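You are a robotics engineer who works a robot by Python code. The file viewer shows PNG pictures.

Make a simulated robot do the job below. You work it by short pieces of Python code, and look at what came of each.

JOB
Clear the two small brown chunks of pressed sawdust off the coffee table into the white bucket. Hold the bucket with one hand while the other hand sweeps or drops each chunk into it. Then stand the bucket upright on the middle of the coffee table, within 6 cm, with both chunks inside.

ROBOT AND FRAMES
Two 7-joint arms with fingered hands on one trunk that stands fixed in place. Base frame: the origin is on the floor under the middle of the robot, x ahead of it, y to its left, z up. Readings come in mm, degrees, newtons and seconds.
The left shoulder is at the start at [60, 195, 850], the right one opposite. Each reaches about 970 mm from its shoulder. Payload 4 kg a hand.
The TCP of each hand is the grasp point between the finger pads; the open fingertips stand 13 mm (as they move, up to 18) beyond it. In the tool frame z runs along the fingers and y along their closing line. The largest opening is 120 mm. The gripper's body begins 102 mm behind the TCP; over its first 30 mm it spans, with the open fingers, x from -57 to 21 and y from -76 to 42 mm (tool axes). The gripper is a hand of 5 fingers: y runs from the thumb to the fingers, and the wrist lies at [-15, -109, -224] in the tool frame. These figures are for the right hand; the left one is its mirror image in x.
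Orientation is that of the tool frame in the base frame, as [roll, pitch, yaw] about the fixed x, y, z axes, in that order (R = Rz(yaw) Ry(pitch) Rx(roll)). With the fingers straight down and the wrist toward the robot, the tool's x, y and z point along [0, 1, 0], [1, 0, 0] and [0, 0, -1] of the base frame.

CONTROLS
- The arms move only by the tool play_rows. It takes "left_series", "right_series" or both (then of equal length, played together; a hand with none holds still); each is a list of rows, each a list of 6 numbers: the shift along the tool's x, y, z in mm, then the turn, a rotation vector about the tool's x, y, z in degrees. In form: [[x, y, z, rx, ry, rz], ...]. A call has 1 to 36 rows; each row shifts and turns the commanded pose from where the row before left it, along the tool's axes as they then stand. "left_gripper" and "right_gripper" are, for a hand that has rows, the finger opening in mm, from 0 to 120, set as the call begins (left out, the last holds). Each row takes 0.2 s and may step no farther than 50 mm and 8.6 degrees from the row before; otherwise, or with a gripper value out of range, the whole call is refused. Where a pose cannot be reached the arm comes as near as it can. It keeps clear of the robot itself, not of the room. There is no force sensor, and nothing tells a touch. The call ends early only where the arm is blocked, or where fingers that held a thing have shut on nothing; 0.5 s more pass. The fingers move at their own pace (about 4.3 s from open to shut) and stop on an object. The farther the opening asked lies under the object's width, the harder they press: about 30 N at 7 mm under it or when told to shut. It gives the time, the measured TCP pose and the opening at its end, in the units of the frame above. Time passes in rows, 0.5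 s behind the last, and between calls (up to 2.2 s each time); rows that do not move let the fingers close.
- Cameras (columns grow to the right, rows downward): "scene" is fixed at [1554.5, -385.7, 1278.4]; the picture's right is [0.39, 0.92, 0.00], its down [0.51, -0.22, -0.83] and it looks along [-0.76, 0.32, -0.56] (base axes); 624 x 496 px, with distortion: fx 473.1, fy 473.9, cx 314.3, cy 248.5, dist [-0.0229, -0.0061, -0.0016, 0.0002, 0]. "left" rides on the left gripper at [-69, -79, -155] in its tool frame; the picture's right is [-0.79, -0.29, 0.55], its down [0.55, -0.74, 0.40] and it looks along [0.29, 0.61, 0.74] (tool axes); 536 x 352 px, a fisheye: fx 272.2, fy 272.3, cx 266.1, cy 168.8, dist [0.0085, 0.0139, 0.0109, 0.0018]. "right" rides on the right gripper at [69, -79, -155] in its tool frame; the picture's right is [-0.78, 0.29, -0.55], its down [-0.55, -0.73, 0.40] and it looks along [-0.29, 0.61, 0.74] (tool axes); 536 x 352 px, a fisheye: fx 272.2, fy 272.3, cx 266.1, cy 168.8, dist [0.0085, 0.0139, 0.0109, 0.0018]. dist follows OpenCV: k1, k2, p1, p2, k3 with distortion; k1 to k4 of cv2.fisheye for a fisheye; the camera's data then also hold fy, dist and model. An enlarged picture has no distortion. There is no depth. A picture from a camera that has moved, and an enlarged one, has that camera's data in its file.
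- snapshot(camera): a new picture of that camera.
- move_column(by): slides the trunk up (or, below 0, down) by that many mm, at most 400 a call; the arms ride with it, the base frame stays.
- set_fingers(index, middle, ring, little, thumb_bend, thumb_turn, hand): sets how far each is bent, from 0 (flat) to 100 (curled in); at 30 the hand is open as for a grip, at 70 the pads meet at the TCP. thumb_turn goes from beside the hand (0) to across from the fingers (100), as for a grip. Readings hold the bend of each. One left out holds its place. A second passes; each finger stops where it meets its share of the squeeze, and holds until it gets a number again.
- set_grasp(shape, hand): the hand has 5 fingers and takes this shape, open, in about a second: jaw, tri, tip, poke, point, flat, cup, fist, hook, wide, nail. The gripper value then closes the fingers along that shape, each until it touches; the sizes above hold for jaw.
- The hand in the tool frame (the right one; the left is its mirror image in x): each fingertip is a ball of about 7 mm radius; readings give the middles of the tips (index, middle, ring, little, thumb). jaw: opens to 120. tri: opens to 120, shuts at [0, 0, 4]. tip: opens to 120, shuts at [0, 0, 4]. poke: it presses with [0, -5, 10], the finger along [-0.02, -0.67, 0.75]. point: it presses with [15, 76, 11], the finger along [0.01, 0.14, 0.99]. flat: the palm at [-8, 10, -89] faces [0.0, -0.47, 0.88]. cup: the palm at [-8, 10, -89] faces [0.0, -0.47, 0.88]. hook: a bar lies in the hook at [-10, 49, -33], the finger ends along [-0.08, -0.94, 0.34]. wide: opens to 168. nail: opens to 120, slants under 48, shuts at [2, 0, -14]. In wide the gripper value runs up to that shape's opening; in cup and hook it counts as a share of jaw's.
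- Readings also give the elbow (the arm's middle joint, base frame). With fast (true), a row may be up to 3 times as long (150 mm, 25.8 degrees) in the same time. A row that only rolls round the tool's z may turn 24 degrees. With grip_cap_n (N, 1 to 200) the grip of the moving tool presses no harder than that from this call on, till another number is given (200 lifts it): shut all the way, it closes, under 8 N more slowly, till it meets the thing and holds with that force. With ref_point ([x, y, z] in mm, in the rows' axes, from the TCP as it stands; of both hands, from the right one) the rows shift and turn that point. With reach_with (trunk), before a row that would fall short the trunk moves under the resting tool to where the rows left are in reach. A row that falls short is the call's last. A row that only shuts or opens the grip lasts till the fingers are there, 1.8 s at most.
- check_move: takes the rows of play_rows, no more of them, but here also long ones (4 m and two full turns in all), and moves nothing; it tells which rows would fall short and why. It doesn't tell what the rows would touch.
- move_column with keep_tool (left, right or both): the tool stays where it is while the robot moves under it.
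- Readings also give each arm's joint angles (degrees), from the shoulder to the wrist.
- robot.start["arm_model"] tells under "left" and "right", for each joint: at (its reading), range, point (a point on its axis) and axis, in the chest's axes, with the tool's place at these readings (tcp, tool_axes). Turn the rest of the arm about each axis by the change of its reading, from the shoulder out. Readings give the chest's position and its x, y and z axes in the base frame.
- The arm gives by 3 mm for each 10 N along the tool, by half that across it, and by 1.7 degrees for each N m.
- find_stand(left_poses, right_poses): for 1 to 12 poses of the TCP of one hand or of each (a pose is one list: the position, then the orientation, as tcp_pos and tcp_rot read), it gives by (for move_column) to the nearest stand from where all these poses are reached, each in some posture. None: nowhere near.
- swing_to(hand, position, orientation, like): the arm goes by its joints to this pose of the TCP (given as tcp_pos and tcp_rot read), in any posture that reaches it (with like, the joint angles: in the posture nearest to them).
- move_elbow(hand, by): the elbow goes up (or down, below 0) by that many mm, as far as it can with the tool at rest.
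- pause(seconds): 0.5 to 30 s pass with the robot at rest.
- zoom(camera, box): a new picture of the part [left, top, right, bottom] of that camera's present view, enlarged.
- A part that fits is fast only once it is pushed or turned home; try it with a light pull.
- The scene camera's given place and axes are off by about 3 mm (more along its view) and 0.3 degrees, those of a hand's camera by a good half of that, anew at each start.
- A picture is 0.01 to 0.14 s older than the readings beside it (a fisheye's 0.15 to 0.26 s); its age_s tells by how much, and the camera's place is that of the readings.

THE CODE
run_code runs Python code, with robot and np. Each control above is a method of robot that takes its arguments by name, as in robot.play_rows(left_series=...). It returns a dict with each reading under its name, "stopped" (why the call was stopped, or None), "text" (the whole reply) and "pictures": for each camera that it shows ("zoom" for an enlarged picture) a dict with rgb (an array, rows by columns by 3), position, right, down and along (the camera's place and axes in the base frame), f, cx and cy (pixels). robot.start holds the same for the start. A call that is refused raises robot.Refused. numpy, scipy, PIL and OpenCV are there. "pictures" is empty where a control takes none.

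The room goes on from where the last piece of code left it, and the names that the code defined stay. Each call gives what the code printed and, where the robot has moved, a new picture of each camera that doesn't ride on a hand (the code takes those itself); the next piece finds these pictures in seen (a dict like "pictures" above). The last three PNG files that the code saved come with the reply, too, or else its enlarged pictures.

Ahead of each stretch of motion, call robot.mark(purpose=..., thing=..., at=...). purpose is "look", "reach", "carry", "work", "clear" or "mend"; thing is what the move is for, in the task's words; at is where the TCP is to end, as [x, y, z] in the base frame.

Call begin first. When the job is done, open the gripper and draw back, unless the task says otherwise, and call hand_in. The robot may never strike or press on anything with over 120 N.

Request:
begin()

```text
The code runs in /workdir/runs/start0.
time: 0.0
left_tcp_pos: [547.4, 140.2, 843.7]
left_tcp_rot: [180.0, 0.1, 89.9]
left_grip_width: 119.7
left_shape: jaw
left_bend: [30.0, 30.0, 30.0, 30.0, 30.0, 97.0]
left_fingertips: [[-5.8, 67.0, 5.1], [11.2, 67.2, 4.8], [27.2, 67.7, -0.8], [43.0, 69.3, -17.9], [0.4, -67.6, 1.5]]
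left_joint angles: [-21.4, 4.2, -0.7, 127.0, -61.1, 32.3, 62.7]
left_elbow: [121.5, 294.4, 1186.1]
right_tcp_pos: [448.2, -337.4, 743.4]
right_tcp_rot: [-179.9, -0.1, 90.0]
right_grip_width: 119.7
right_shape: jaw
right_bend: [30.0, 30.0, 30.0, 30.0, 30.0, 97.0]
right_fingertips: [[6.2, 66.8, 5.6], [-11.0, 67.0, 5.3], [-27.8, 68.1, 0.6], [-43.1, 69.3, -17.9], [-0.1, -67.0, 2.0]]
right_joint angles: [46.0, -8.4, 31.7, 143.2, -42.9, 4.5, 21.9]
right_elbow: [62.7, -288.5, 1192.6]
trunk travel left (down, up): [-272.0, 318.0]
chest position: [0.7, 0.3, 855.1]
chest axes: [[1.0, -0.0004, -0.0011], [0.0004, 1.0, 0.0003], [0.0011, -0.0003, 1.0]]
at 0 s; pictures: scene
```

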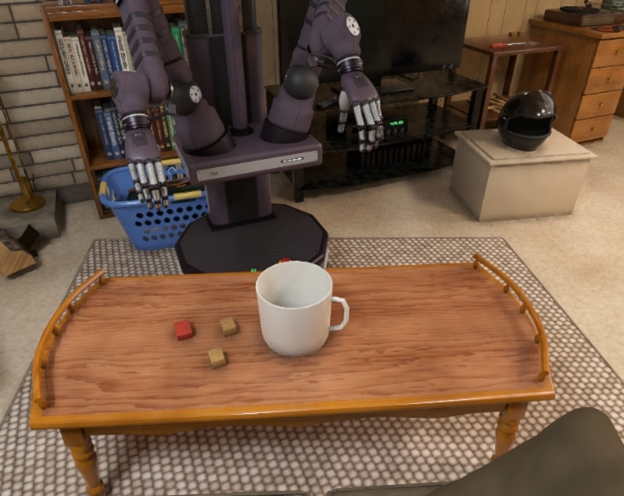

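```python
from PIL import Image
import json
print(robot.start.keys())
print(robot.start['arm_model'])
def save(p,name,scale=1):
    im=Image.fromarray(np.asarray(p['rgb']).astype('uint8'))
    if scale!=1: im=im.resize((int(im.width*scale),int(im.height*scale)),Image.LANCZOS)
    im.save(name)
S0=robot.snapshot(camera='scene')['pictures']['scene']
print({k:v for k,v in S0.items() if k!='rgb'})
Z0=robot.zoom(camera='scene',box=[240,240,370,370])['pictures']['zoom']
print({k:v for k,v in Z0.items() if k!='rgb'}, Z0['rgb'].shape)
Z1=robot.zoom(camera='scene',box=[160,295,260,385])['pictures']['zoom']
save(S0,'s0.png',2);save(Z0,'z0.png');save(Z1,'z1.png')
```

```text
dict_keys(['stopped', 'text', 'time', 'left_tcp_pos', 'left_tcp_rot', 'left_grip_width', 'left_shape', 'left_bend', 'left_fingertips', 'left_joint angles', 'left_elbow', 'right_tcp_pos', 'right_tcp_rot', 'right_grip_width', 'right_shape', 'right_bend', 'right_fingertips', 'right_joint angles', 'right_elbow', 'trunk travel left (down, up)', 'chest position', 'chest axes', 'pictures', 'arm_model'])
{'left': {'at': [-21.4, 4.16, -0.67, 127.03, -61.11, 32.26, 62.7], 'range': [[-129.0, 129.0], [-84.0, 118.0], [-147.0, 147.0], [2.0, 147.0], [-164.0, 164.0], [-115.0, 115.0], [-172.0, 172.0]], 'point': [[59.3, 137.9, -160.8], [59.1, 194.9, -4.7], [66.1, 228.4, 95.3], [117.7, 293.3, 330.6], [220.6, 240.9, 300.7], [436.1, 156.2, 208.8], [478.3, 156.1, 152.9]], 'axis': [[-0.001, 0.3432, 0.9393], [0.3652, 0.8745, -0.3191], [-0.0665, -0.3174, -0.946], [0.3544, 0.8787, -0.3198], [-0.7046, 0.4757, 0.5265], [0.7095, 0.4584, 0.5353], [-0.6029, 0.0016, 0.7978]], 'slides': [False, False, False, False, False, False, False], 'tcp': [545.0, 140.8, -14.7], 'tool_axes': [[0.0012, 1.0, -0.0011], [1.0, -0.0012, 0.0014], [0.0014, -0.0011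, -1.0]]}, 'right': {'at': [46.04, -8.42, 31.67, 143.19, -42.95, 4.55, 21.93], 'range': [[-129.0, 129.0], [-84.0, 118.0], [-147.0, 147.0], [2.0, 147.0], [-164.0, 164.0], [-115.0, 115.0], [-172.0, 172.0]], 'point': [[59.3, -137.4, -160.7], [59.1, -194.4, -4.6], [48.2, -219.7, 97.4], [59.2, -289.0, 336.8], [160.4, -299.1, 274.6], [338.3, -352.0, 108.4], [380.4, -351.9, 52.5]], 'axis': [[0.001, 0.3426, -0.9395], [0.7195, 0.6522, 0.2386], [-0.1027, -0.2399, 0.9654], [0.2518, 0.9326, 0.2585], [0.6588, 0.0305, -0.7517], [-0.2987, 0.9276, -0.2242], [0.602, 0.0009, -0.7985]], 'slides': [False, False, False, False, False, False, False], 'tcp': [446.9, -336.8, -115.3], 'tool_axes': [[-0.0006, 1.0, 0.0007], [1.0, 0.0006, 0.0002], [0.0002, 0.0007, -1.0]]}}
{'position': array([1554.5, -385.7, 1278.4]), 'right': array([0.3892, 0.9212, 0.    ]), 'down': array([ 0.5149, -0.2175, -0.8292]), 'along': array([-0.7638,  0.3227, -0.5589]), 'f': 473.1, 'cx': 314.3, 'cy': 248.5, 'fy': 473.9, 'dist': array([-0.0229, -0.0061, -0.0016,  0.0002,  0.    ]), 'model': 'radial', 'age_s': 0.052}
{'position': array([1554.5, -385.7, 1278.4]), 'right': array([0.3892, 0.9212, 0.    ]), 'down': array([ 0.5149, -0.2175, -0.8292]), 'along': array([-0.7638,  0.3227, -0.5589]), 'f': 1804.8, 'cx': 347.5, 'cy': 32.2, 'age_s': 0.052} (497, 624, 3)
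at 0 s; pictures: s0.png, z0.png, z1.png
```

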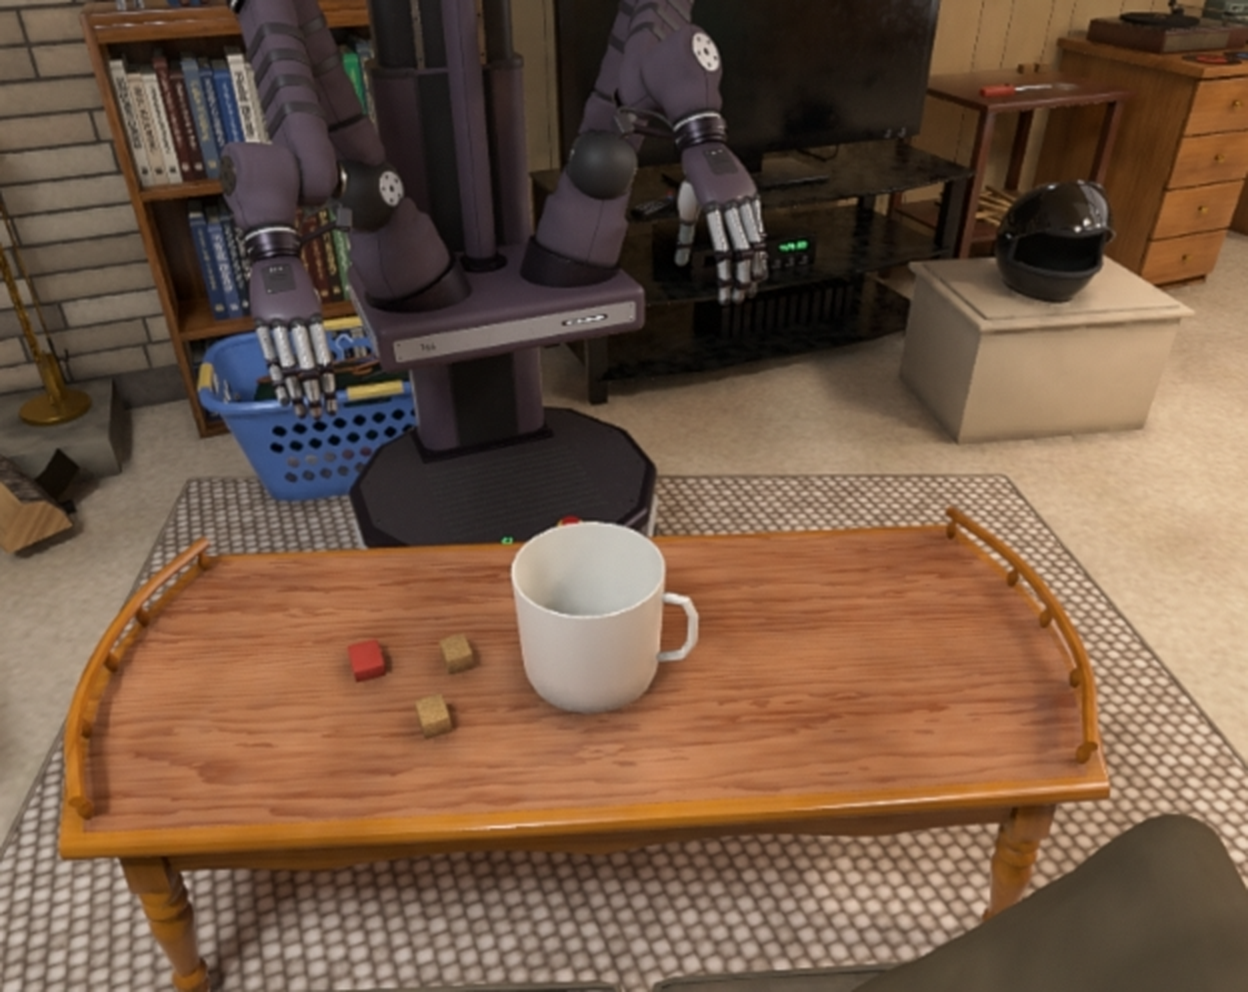

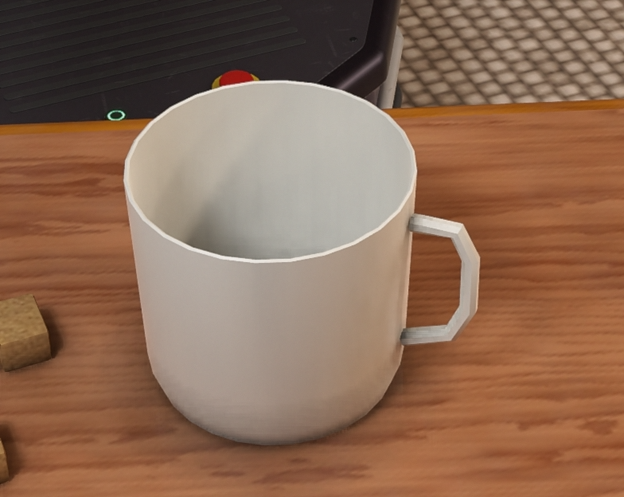

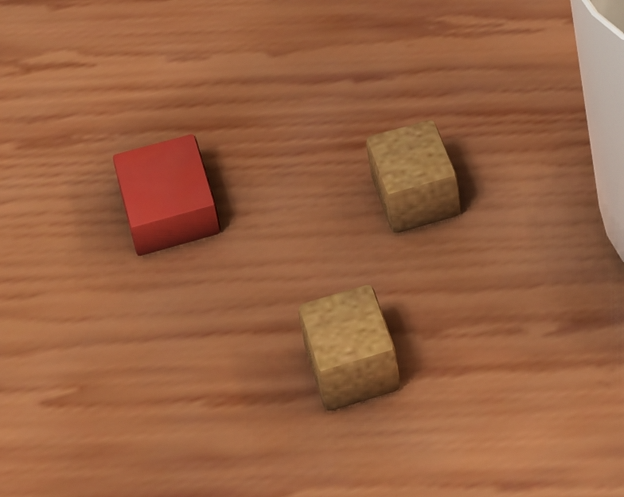

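```python
L0=robot.snapshot(camera='left')['pictures']['left']
R0=robot.snapshot(camera='right')['pictures']['right']
for p in (L0,R0): print({k:v for k,v in p.items() if k!='rgb'})
save(L0,'l0.png',2);save(R0,'r0.png',2)
```

```text
{'position': array([468. ,  72.1, 998.6]), 'right': array([-0.291 , -0.785 , -0.5469]), 'down': array([-0.7341,  0.5498, -0.3985]), 'along': array([ 0.6135,  0.2855, -0.7363]), 'f': 272.2, 'cx': 266.1, 'cy': 168.8, 'fy': 272.3, 'dist': array([0.0085, 0.0139, 0.0109, 0.0018]), 'model': 'fisheye', 'age_s': 0.247}
{'position': array([ 369.8, -267.5,  900.6]), 'right': array([ 0.2912, -0.7857,  0.5458]), 'down': array([-0.7351, -0.5489, -0.3979]), 'along': array([ 0.6122, -0.2853, -0.7374]), 'f': 272.2, 'cx': 266.1, 'cy': 168.8, 'fy': 272.3, 'dist': array([0.0085, 0.0139, 0.0109, 0.0018]), 'model': 'fisheye', 'age_s': 0.209}
at 0 s; pictures: l0.png, r0.png
```

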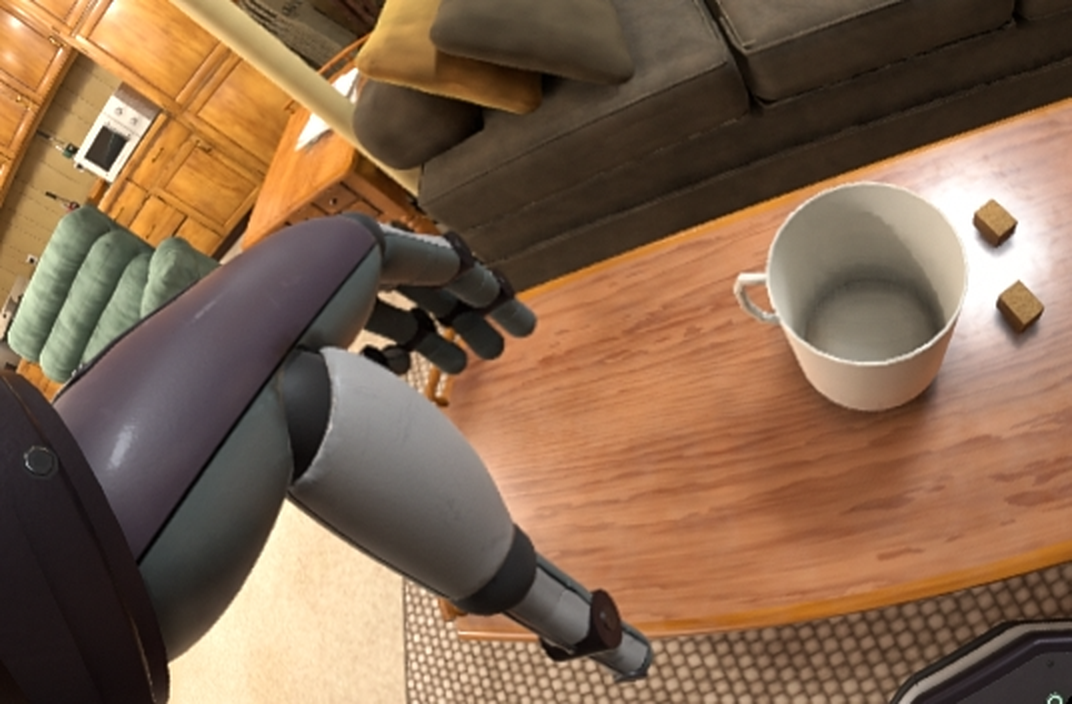

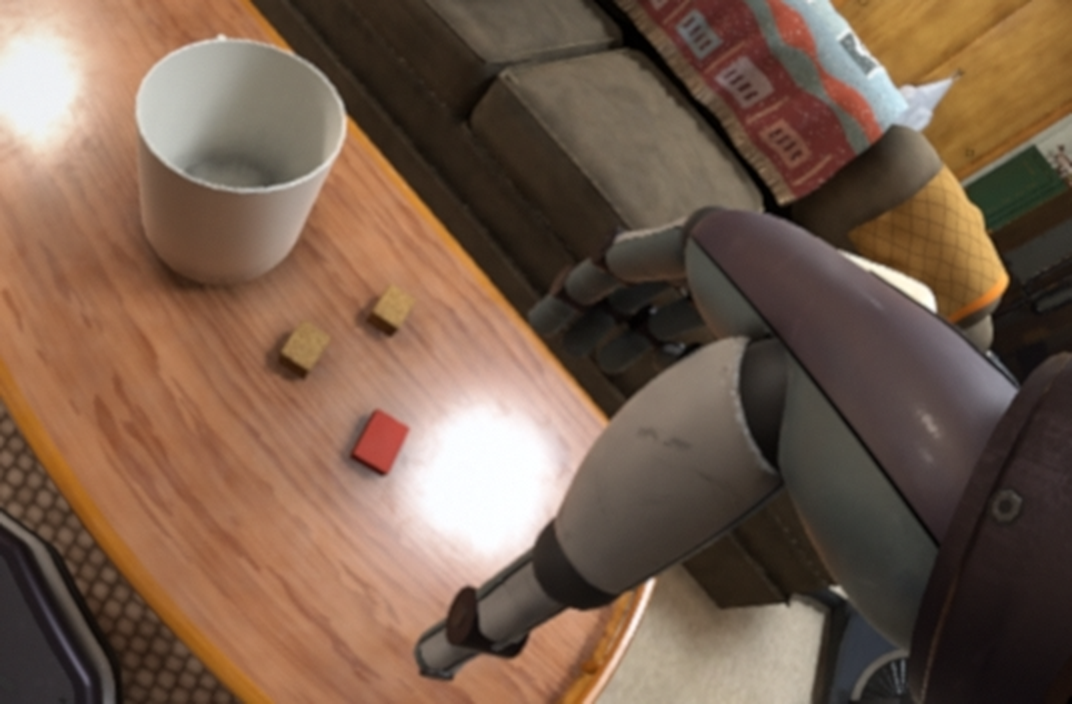

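```python
import cv2
from scipy.spatial.transform import Rotation as Rot
from scipy.optimize import least_squares
np.set_printoptions(precision=1,suppress=True)
def Kof(p): return np.array([[p['f'],0,p['cx']],[0,p.get('fy',p['f']),p['cy']],[0,0,1.]])
def Rof(p): return np.array([p['right'],p['down'],p['along']],float)
def ray(p,uv):
    uv=np.array(uv,float).reshape(1,1,2);K=Kof(p);m=p.get('model')
    if m=='fisheye': n=cv2.fisheye.undistortPoints(uv,K,np.array(p['dist'],float)).ravel()
    elif m=='radial': n=cv2.undistortPoints(uv,K,np.array(p['dist'],float)).ravel()
    else: n=np.array([(uv[0,0,0]-p['cx'])/p['f'],(uv[0,0,1]-p['cy'])/p.get('fy',p['f'])])
    d=Rof(p).T@np.array([n[0],n[1],1]);return np.array(p['position'],float),d/np.linalg.norm(d)
def proj(p,X):
    X=np.atleast_2d(np.array(X,float));c=(X-p['position'])@Rof(p).T;K=Kof(p);m=p.get('model')
    if m=='fisheye': return cv2.fisheye.projectPoints(c.reshape(-1,1,3),np.zeros(3),np.zeros(3),K,np.array(p['dist'],float))[0].reshape(-1,2)
    if m=='radial': return cv2.projectPoints(c.reshape(-1,1,3),np.zeros(3),np.zeros(3),K,np.array(p['dist'],float))[0].reshape(-1,2)
    return (c[:,:2]/c[:,2:])*[K[0,0],K[1,1]]+[K[0,2],K[1,2]]
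def tri(*obs):
    A=np.zeros((3,3));b=np.zeros(3);rs=[ray(p,uv) for p,uv in obs]
    for o,d in rs: M=np.eye(3)-np.outer(d,d);A+=M;b+=M@o
    X=np.linalg.solve(A,b);return X,np.array([np.linalg.norm(np.cross(X-o,d)) for o,d in rs])
def onz(p,uv,z):
    o,d=ray(p,uv);return o+d*(z-o[2])/d[2]
ZL1=robot.zoom(camera='left',box=[460,85,536,185])['pictures']['zoom']
ZR1=robot.zoom(camera='right',box=[125,130,235,245])['pictures']['zoom']
ZL2=robot.zoom(camera='left',box=[355,80,495,215])['pictures']['zoom']
for p in (ZL1,ZR1,ZL2): print({k:v for k,v in p.items() if k!='rgb'},p['rgb'].shape)
save(ZL1,'a.png',2);save(ZR1,'b.png',2);save(ZL2,'c.png',2)
```

```text
{'position': array([468. ,  72.1, 998.6]), 'right': array([-0.3, -0.8, -0.5]), 'down': array([-0.7,  0.5, -0.4]), 'along': array([ 0.6,  0.3, -0.7]), 'f': 834.3, 'cx': -712.4, 'cy': 425.5, 'age_s': 0.247} (536, 536, 3)
{'position': array([ 369.8, -267.5,  900.6]), 'right': array([ 0.3, -0.8,  0.5]), 'down': array([-0.7, -0.5, -0.4]), 'along': array([ 0.6, -0.3, -0.7]), 'f': 1133.6, 'cx': 664.1, 'cy': 177.9, 'age_s': 0.209} (536, 536, 3)
{'position': array([468. ,  72.1, 998.6]), 'right': array([-0.3, -0.8, -0.5]), 'down': array([-0.7,  0.5, -0.4]), 'along': array([ 0.6,  0.3, -0.7]), 'f': 672.7, 'cx': -228.4, 'cy': 341.1, 'age_s': 0.247} (536, 536, 3)
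at 0 s; pictures: a.png, b.png, c.png
```

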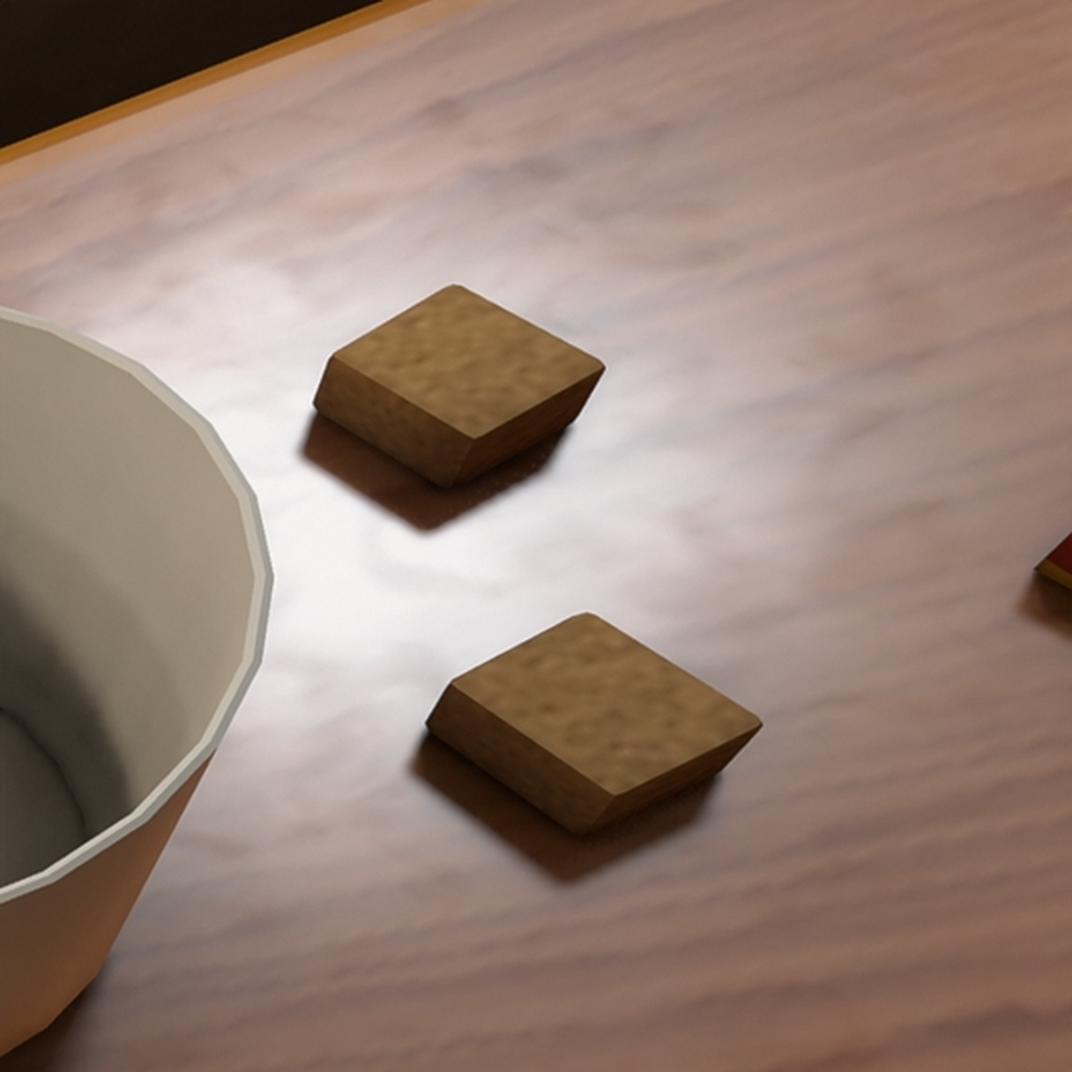

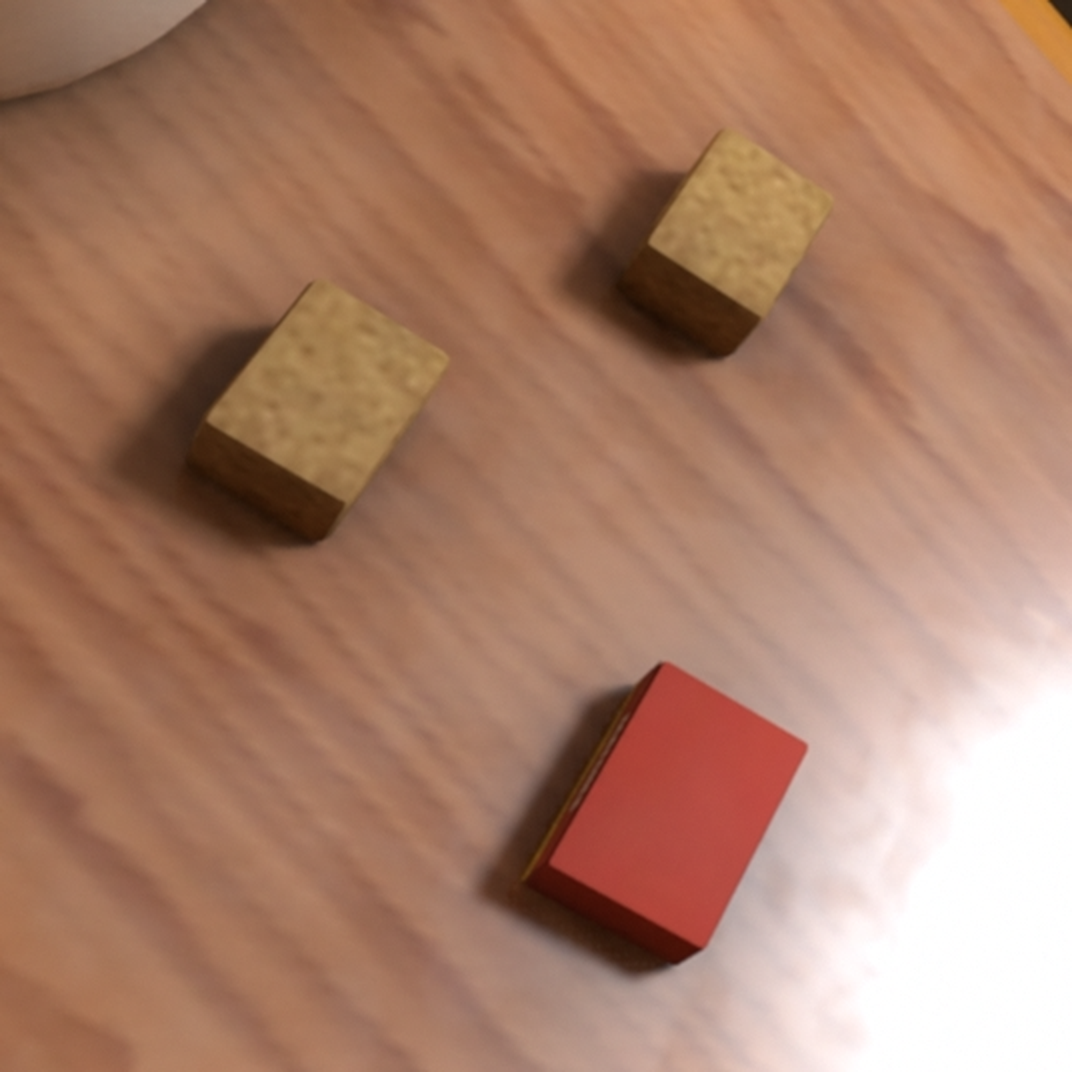

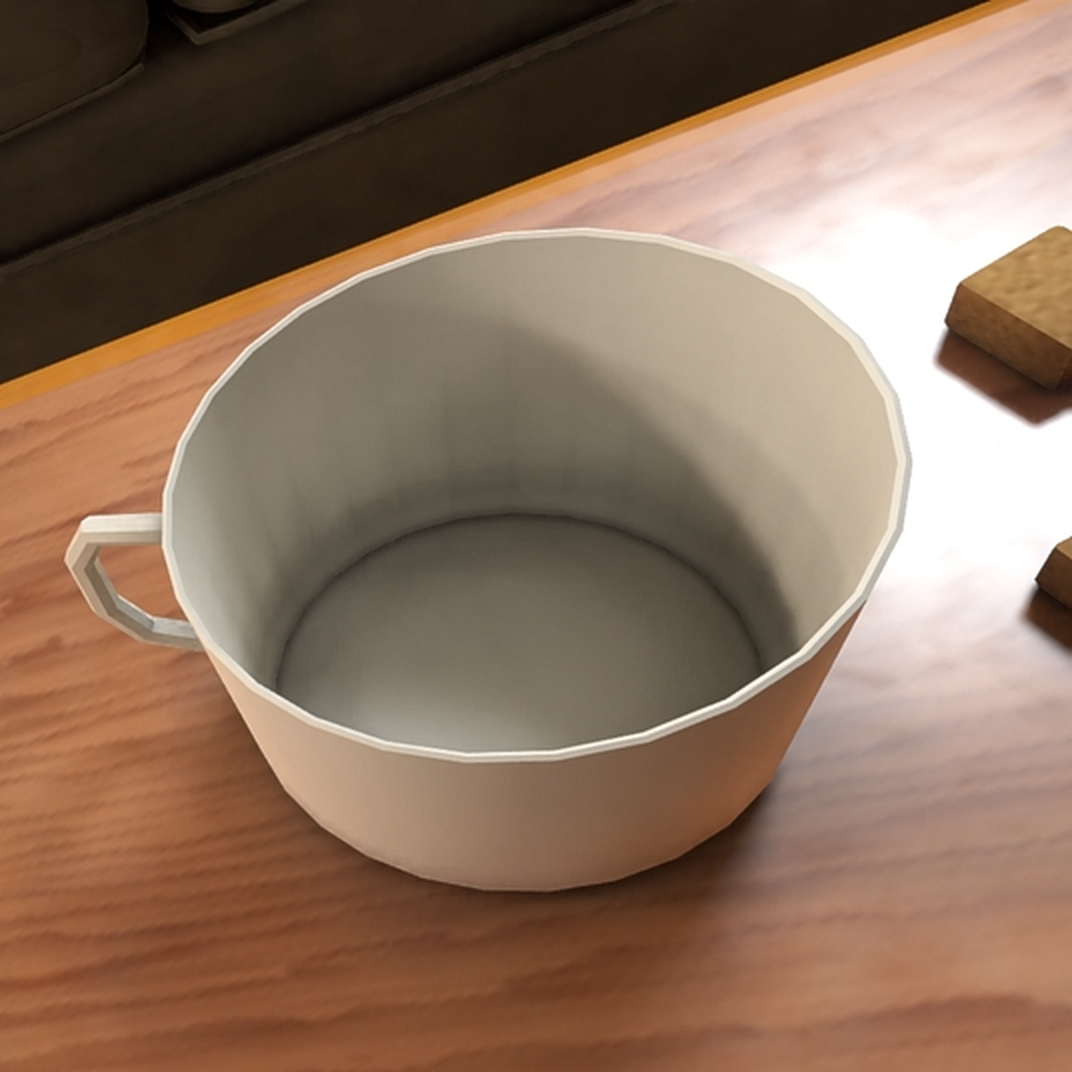

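```python
h=lambda u,v:((u+0.5)/2-0.5,(v+0.5)/2-0.5)
A={'--':((367,140),(345,503),(763,724)),'-+':((432,121),(207,421),(614,795)),'++':((456,175),(315,279),(451,683)),'+-':((388,194),(450,356),(588,610))}
B={'--':((299,305),(762,318),(606,366)),'-+':((372,285),(648,244),(473,438)),'++':((395,348),(724,128),(331,357)),'+-':((317,372),(834,199),(456,282))}
for nm,C in (('A',A),('B',B)):
    P=[]
    for k,(s,r,l) in C.items():
        X,e=tri((Z1,s),(ZR1,h(*r)),(ZL1,h(*l)));P.append(X);print(nm,k,X,e, tri((ZR1,h(*r)),(ZL1,h(*l)))[0])
    print(np.mean(P,0))
print('A bottom -+',tri((ZR1,h(187,463)),(ZL1,h(582,836))))
print('B bottom -+',tri((ZR1,h(620,286)),(ZL1,h(447,489))))
print('A bottom ++',tri((Z1,(461,212)),(ZL1,h(425,724))))
print('B bottom ++',tri((Z1,(400,387)),(ZL1,h(313,404))))
for s,r in (((113,155),(705,947)),((194,135),(549,864)),((215,204),(664,661)),((131,226),(808,745))):
    print('red',tri((Z1,s),(ZR1,h(*r))))
ZT=[robot.zoom(camera='scene',box=b)['pictures']['zoom'] for b in ([10,250,190,450],[440,235,580,415])]
ZR2=robot.zoom(camera='right',box=[55,10,190,150])['pictures']['zoom']
save(ZT[0],'a.png',2);save(ZT[1],'b.png',2);save(ZR2,'c.png',2)
```

```text
A -- [ 586.5 -254.6  408.5] [2.3 3.1 1.4] [ 588.8 -257.5  401.4]
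A -+ [ 586.6 -222.   409.3] [2.4 3.3 1.5] [ 589.1 -224.6  401.8]
A ++ [ 628.6 -221.4  409.6] [2.6 3.3 1.5] [ 631.3 -224.1  402.6]
A +- [ 629.1 -254.5  410.1] [2.3 3.2 1.4] [ 631.9 -257.5  403. ]
[ 607.7 -238.1  409.4]
B -- [ 683.4 -309.2  409.7] [2.4 3.6 1.7] [ 687.8 -313.4  401.1]
B -+ [ 683.9 -276.2  409.6] [3.  3.9 1.5] [ 688.  -280.2  401.3]
B ++ [ 725.8 -275.8  409.6] [2.9 3.8 1.5] [ 730.5 -279.7  401.3]
B +- [ 726.3 -309.8  409.6] [1.8 2.8 1.6] [ 730.4 -313.1  402.6]
[ 704.9 -292.7  409.6]
A bottom -+ (array([ 588.9, -224.6,  376.8]), array([0.1, 0.1]))
B bottom -+ (array([ 688.7, -280.7,  375. ]), array([0.2, 0.2]))
A bottom ++ (array([ 629.8, -219.4,  387.5]), array([0.4, 0.4]))
B bottom ++ (array([ 727., -274.,  387.]), array([0.4, 0.4]))
red (array([ 540.9, -371.2,  403.3]), array([2.7, 2.7]))
red (array([ 540.9, -332.3,  402.2]), array([3., 3.]))
red (array([ 594.2, -331.9,  402.7]), array([3., 3.]))
red (array([ 594. , -371.1,  403.3]), array([2.6, 2.6]))
at 0 s; pictures: a.png, b.png, c.png
```

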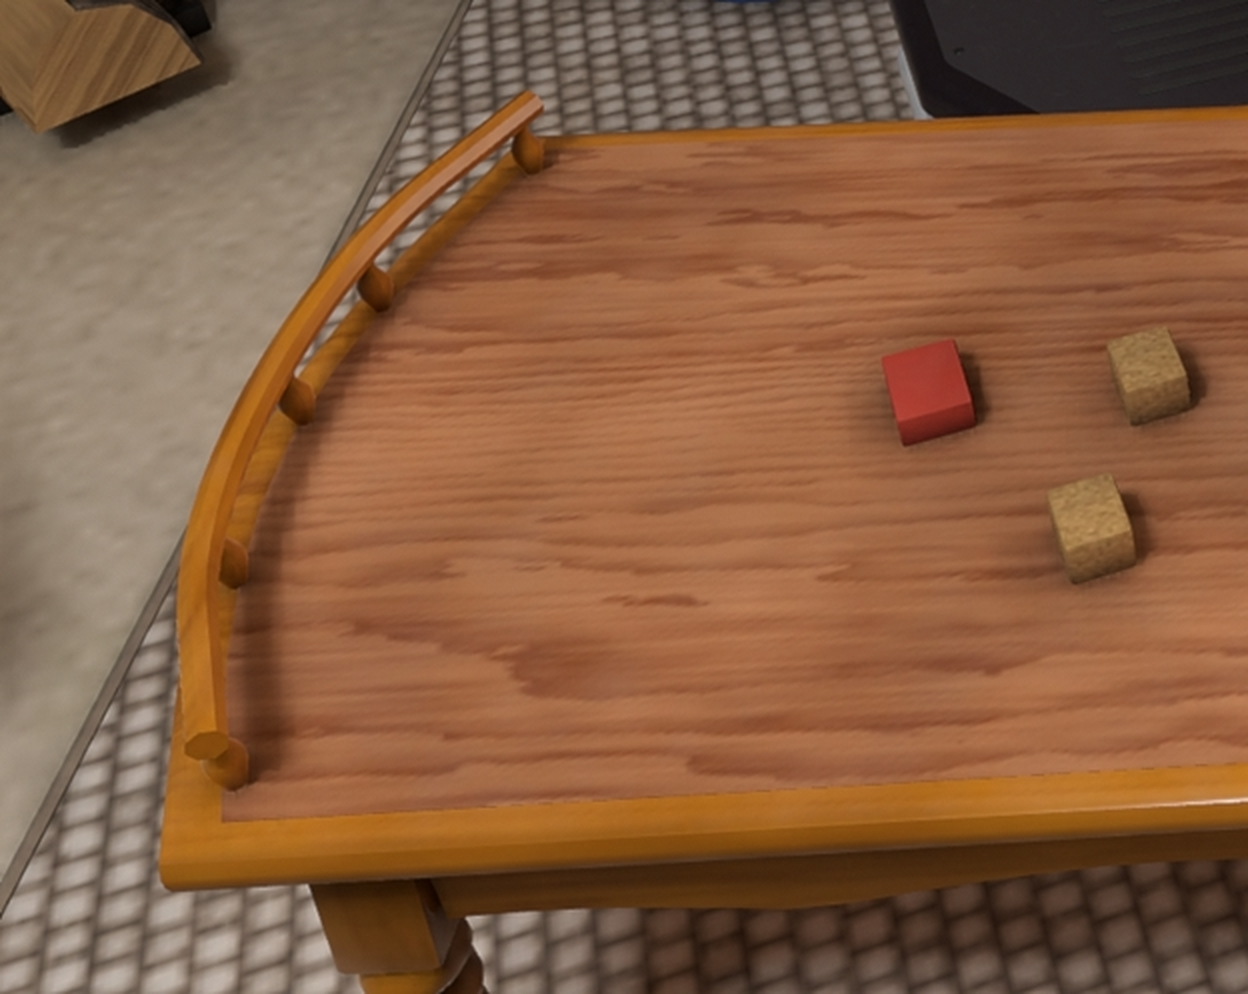

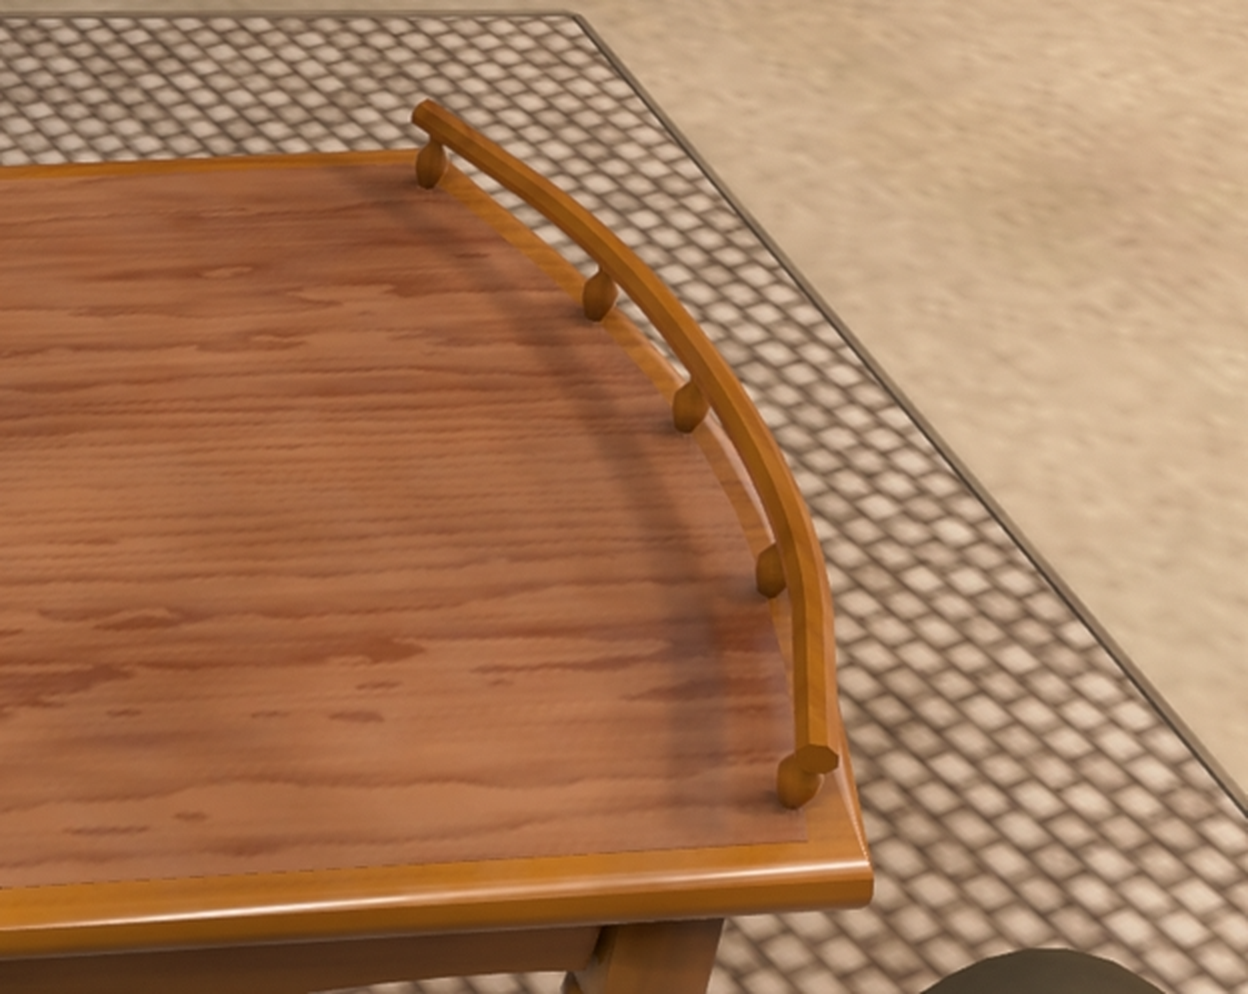

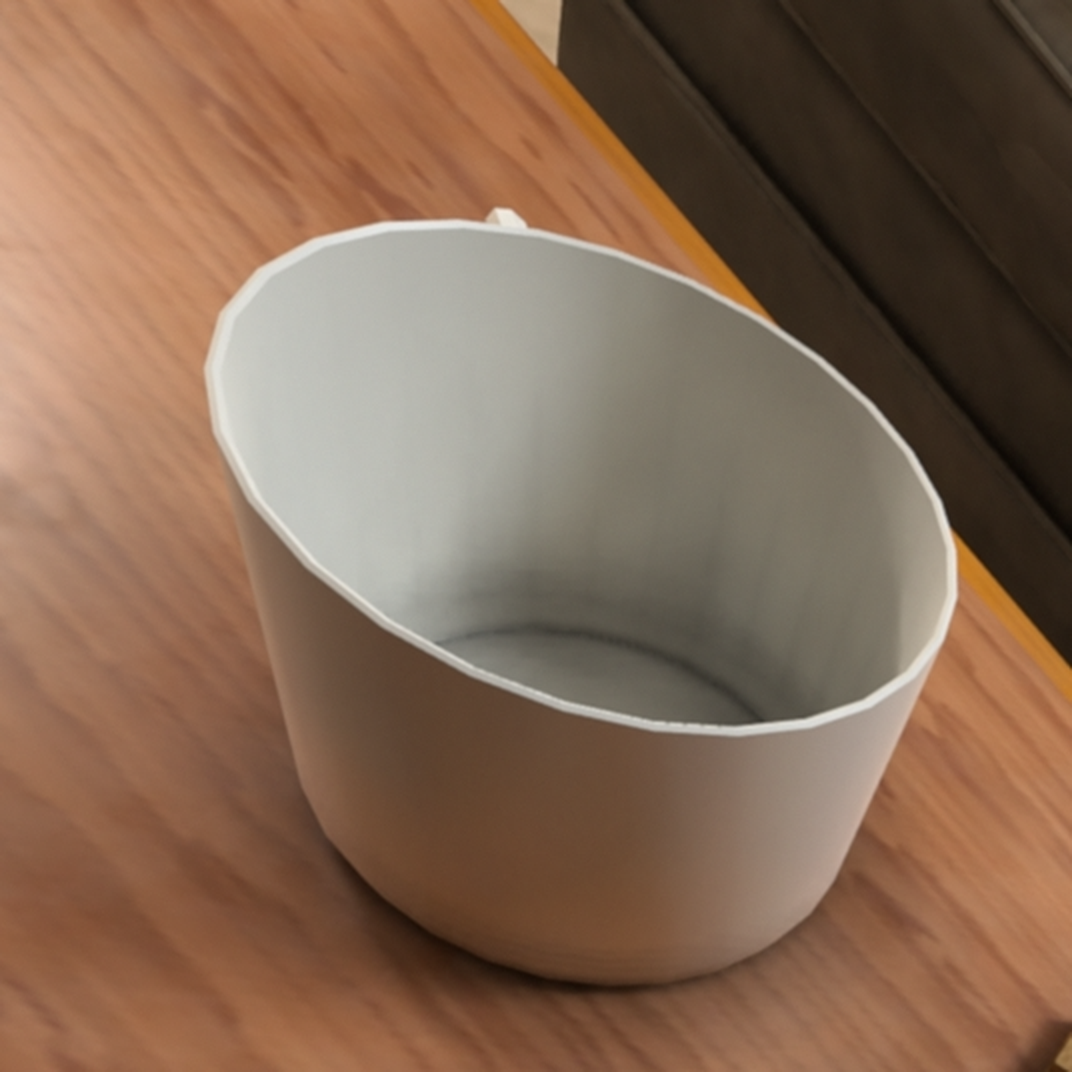

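```python
rimS=[(124,178),(128,155),(140,132),(160,113),(186,98),(217,87),(250,81),(285,80),(320,84),(352,93),(380,107),(401,126),(414,149),(417,172),(412,196),(396,219),(370,239),(336,254),(297,262),(257,263),(217,258),(181,245),(151,226),(132,203)]
rimL=[h(*q) for q in [(163,496),(178,443),(207,391),(249,345),(302,304),(362,272),(428,248),(503,232),(578,227),(656,234),(737,255),(805,288),(860,335),(897,395),(912,461),(903,532),(868,598),(812,659),(738,708),(650,743),(558,760),(466,762),(381,750),(305,724),(244,689),(199,645),(174,592),(162,545)]]
rimR=[h(*q) for q in [(204,370),(218,314),(254,270),(311,239),(384,221),(459,219),(545,231),(700,282),(822,356),(912,450),(944,505),(957,560),(956,605),(942,648),(913,683),(869,711),(810,729),(737,737),(655,732),(565,712),(474,680),(386,631),(308,570),(249,504),(214,435)]]
pts=[]
for C in (A,B):
    for k,(s,r,l) in C.items(): pts.append([(0,Z1,s),(2,ZR1,h(*r)),(1,ZL1,h(*l))])
for s,r in (((113,155),(705,947)),((194,135),(549,864)),((215,204),(664,661)),((131,226),(808,745))): pts.append([(0,Z1,s),(2,ZR1,h(*r))])
def adj(p,d):
    q=dict(p);R=Rot.from_rotvec(np.radians(d[3:])).as_matrix()
    q['position']=p['position']+d[:3]
    for k in('right','down','along'): q[k]=R@p[k]
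    return q
sig=np.array([[3,3,3,.3,.3,.3],[1.8,1.8,1.8,.2,.2,.2],[1.8,1.8,1.8,.2,.2,.2]])
def res(x):
    D=x[:18].reshape(3,6);c=x[18:22];r=list((D/sig).ravel())
    zs=[]
    for o in pts:
        ob=[(adj(p,D[i]),uv) for i,p,uv in o];X,e=tri(*ob);zs.append(X[2])
        for p,uv in ob:
            oo,d=ray(p,uv);r+=list(np.cross(X-oo,d)/0.5)
    r+=list((np.array(zs[:8])-np.mean(zs[:8]))/0.5)
    for i,p,L in ((0,Z0,rimS),(1,ZL2,rimL),(2,ZR2,rimR)):
        q=adj(p,D[i])
        for uv in L: r.append((np.linalg.norm(onz(q,uv,c[2])[:2]-c[:2])-c[3])/0.8)
    return np.array(r)
sol=least_squares(res,np.r_[np.zeros(18),680,-90,550,85])
D=sol.x[:18].reshape(3,6)
np.set_printoptions(precision=2,suppress=True)
print(D,sol.x[18:],sol.cost, np.sqrt(np.diag(np.linalg.inv(sol.jac.T@sol.jac)))[18:])
for o in pts: print(*tri(*[(adj(p,D[i]),uv) for i,p,uv in o]))
aS=lambda p:adj(p,D[0]);aL=lambda p:adj(p,D[1]);aR=lambda p:adj(p,D[2])
print('A bottom -+',tri((aR(ZR1),h(187,463)),(aL(ZL1),h(582,836))))
print('B bottom -+',tri((aR(ZR1),h(620,286)),(aL(ZL1),h(447,489))))
print('A bottom ++',tri((aS(Z1),(461,212)),(aL(ZL1),h(425,724))))
print('B bottom ++',tri((aS(Z1),(400,387)),(aL(ZL1),h(313,404))))
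ZH=robot.zoom(camera='scene',box=[305,280,375,345])['pictures']['zoom']
ZHL=robot.zoom(camera='left',box=[355,120,410,175])['pictures']['zoom']
ZF=robot.zoom(camera='scene',box=[110,140,190,220])['pictures']['zoom']
save(ZH,'a.png',2);save(ZHL,'b.png',2);save(ZF,'c.png',2)
```

```text
[[ 0.15 -1.67  0.61  0.02 -0.18  0.14]
 [-0.36 -1.26  1.15  0.16  0.12 -0.07]
 [ 0.31  1.86 -1.37 -0.02  0.01  0.16]] [686.83 -75.31 550.03  95.34] 21.91550507871486 [1.38 1.47 1.97 0.27]
[ 586.44 -255.52  404.79] [0.25 0.33 0.22]
[ 586.52 -222.83  405.69] [0.25 0.14 0.14]
[ 628.63 -222.16  406.13] [0.08 0.46 0.46]
[ 629.21 -255.35  406.51] [0.22 0.29 0.12]
[ 683.82 -310.07  406.08] [0.06 0.18 0.19]
[ 684.21 -277.04  406.1 ] [0.53 0.4  0.28]
[ 726.17 -276.49  406.22] [0.4  0.34 0.18]
[ 726.77 -310.61  406.16] [0.7  0.74 0.04]
[ 542.3  -372.38  398.71] [0.08 0.08]
[ 542.04 -333.27  397.74] [0.3 0.3]
[ 595.57 -332.76  398.59] [0.19 0.19]
[ 595.58 -372.13  399.05] [0.06 0.06]
A bottom -+ (array([ 586.37, -222.63,  380.73]), array([0.23, 0.23]))
B bottom -+ (array([ 685.1 , -277.91,  379.61]), array([0.46, 0.46]))
A bottom ++ (array([ 629.12, -222.08,  381.91]), array([0.06, 0.06]))
B bottom ++ (array([ 726.81, -276.76,  381.89]), array([0.23, 0.23]))
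at 0 s; pictures: a.png, b.png, c.png
```

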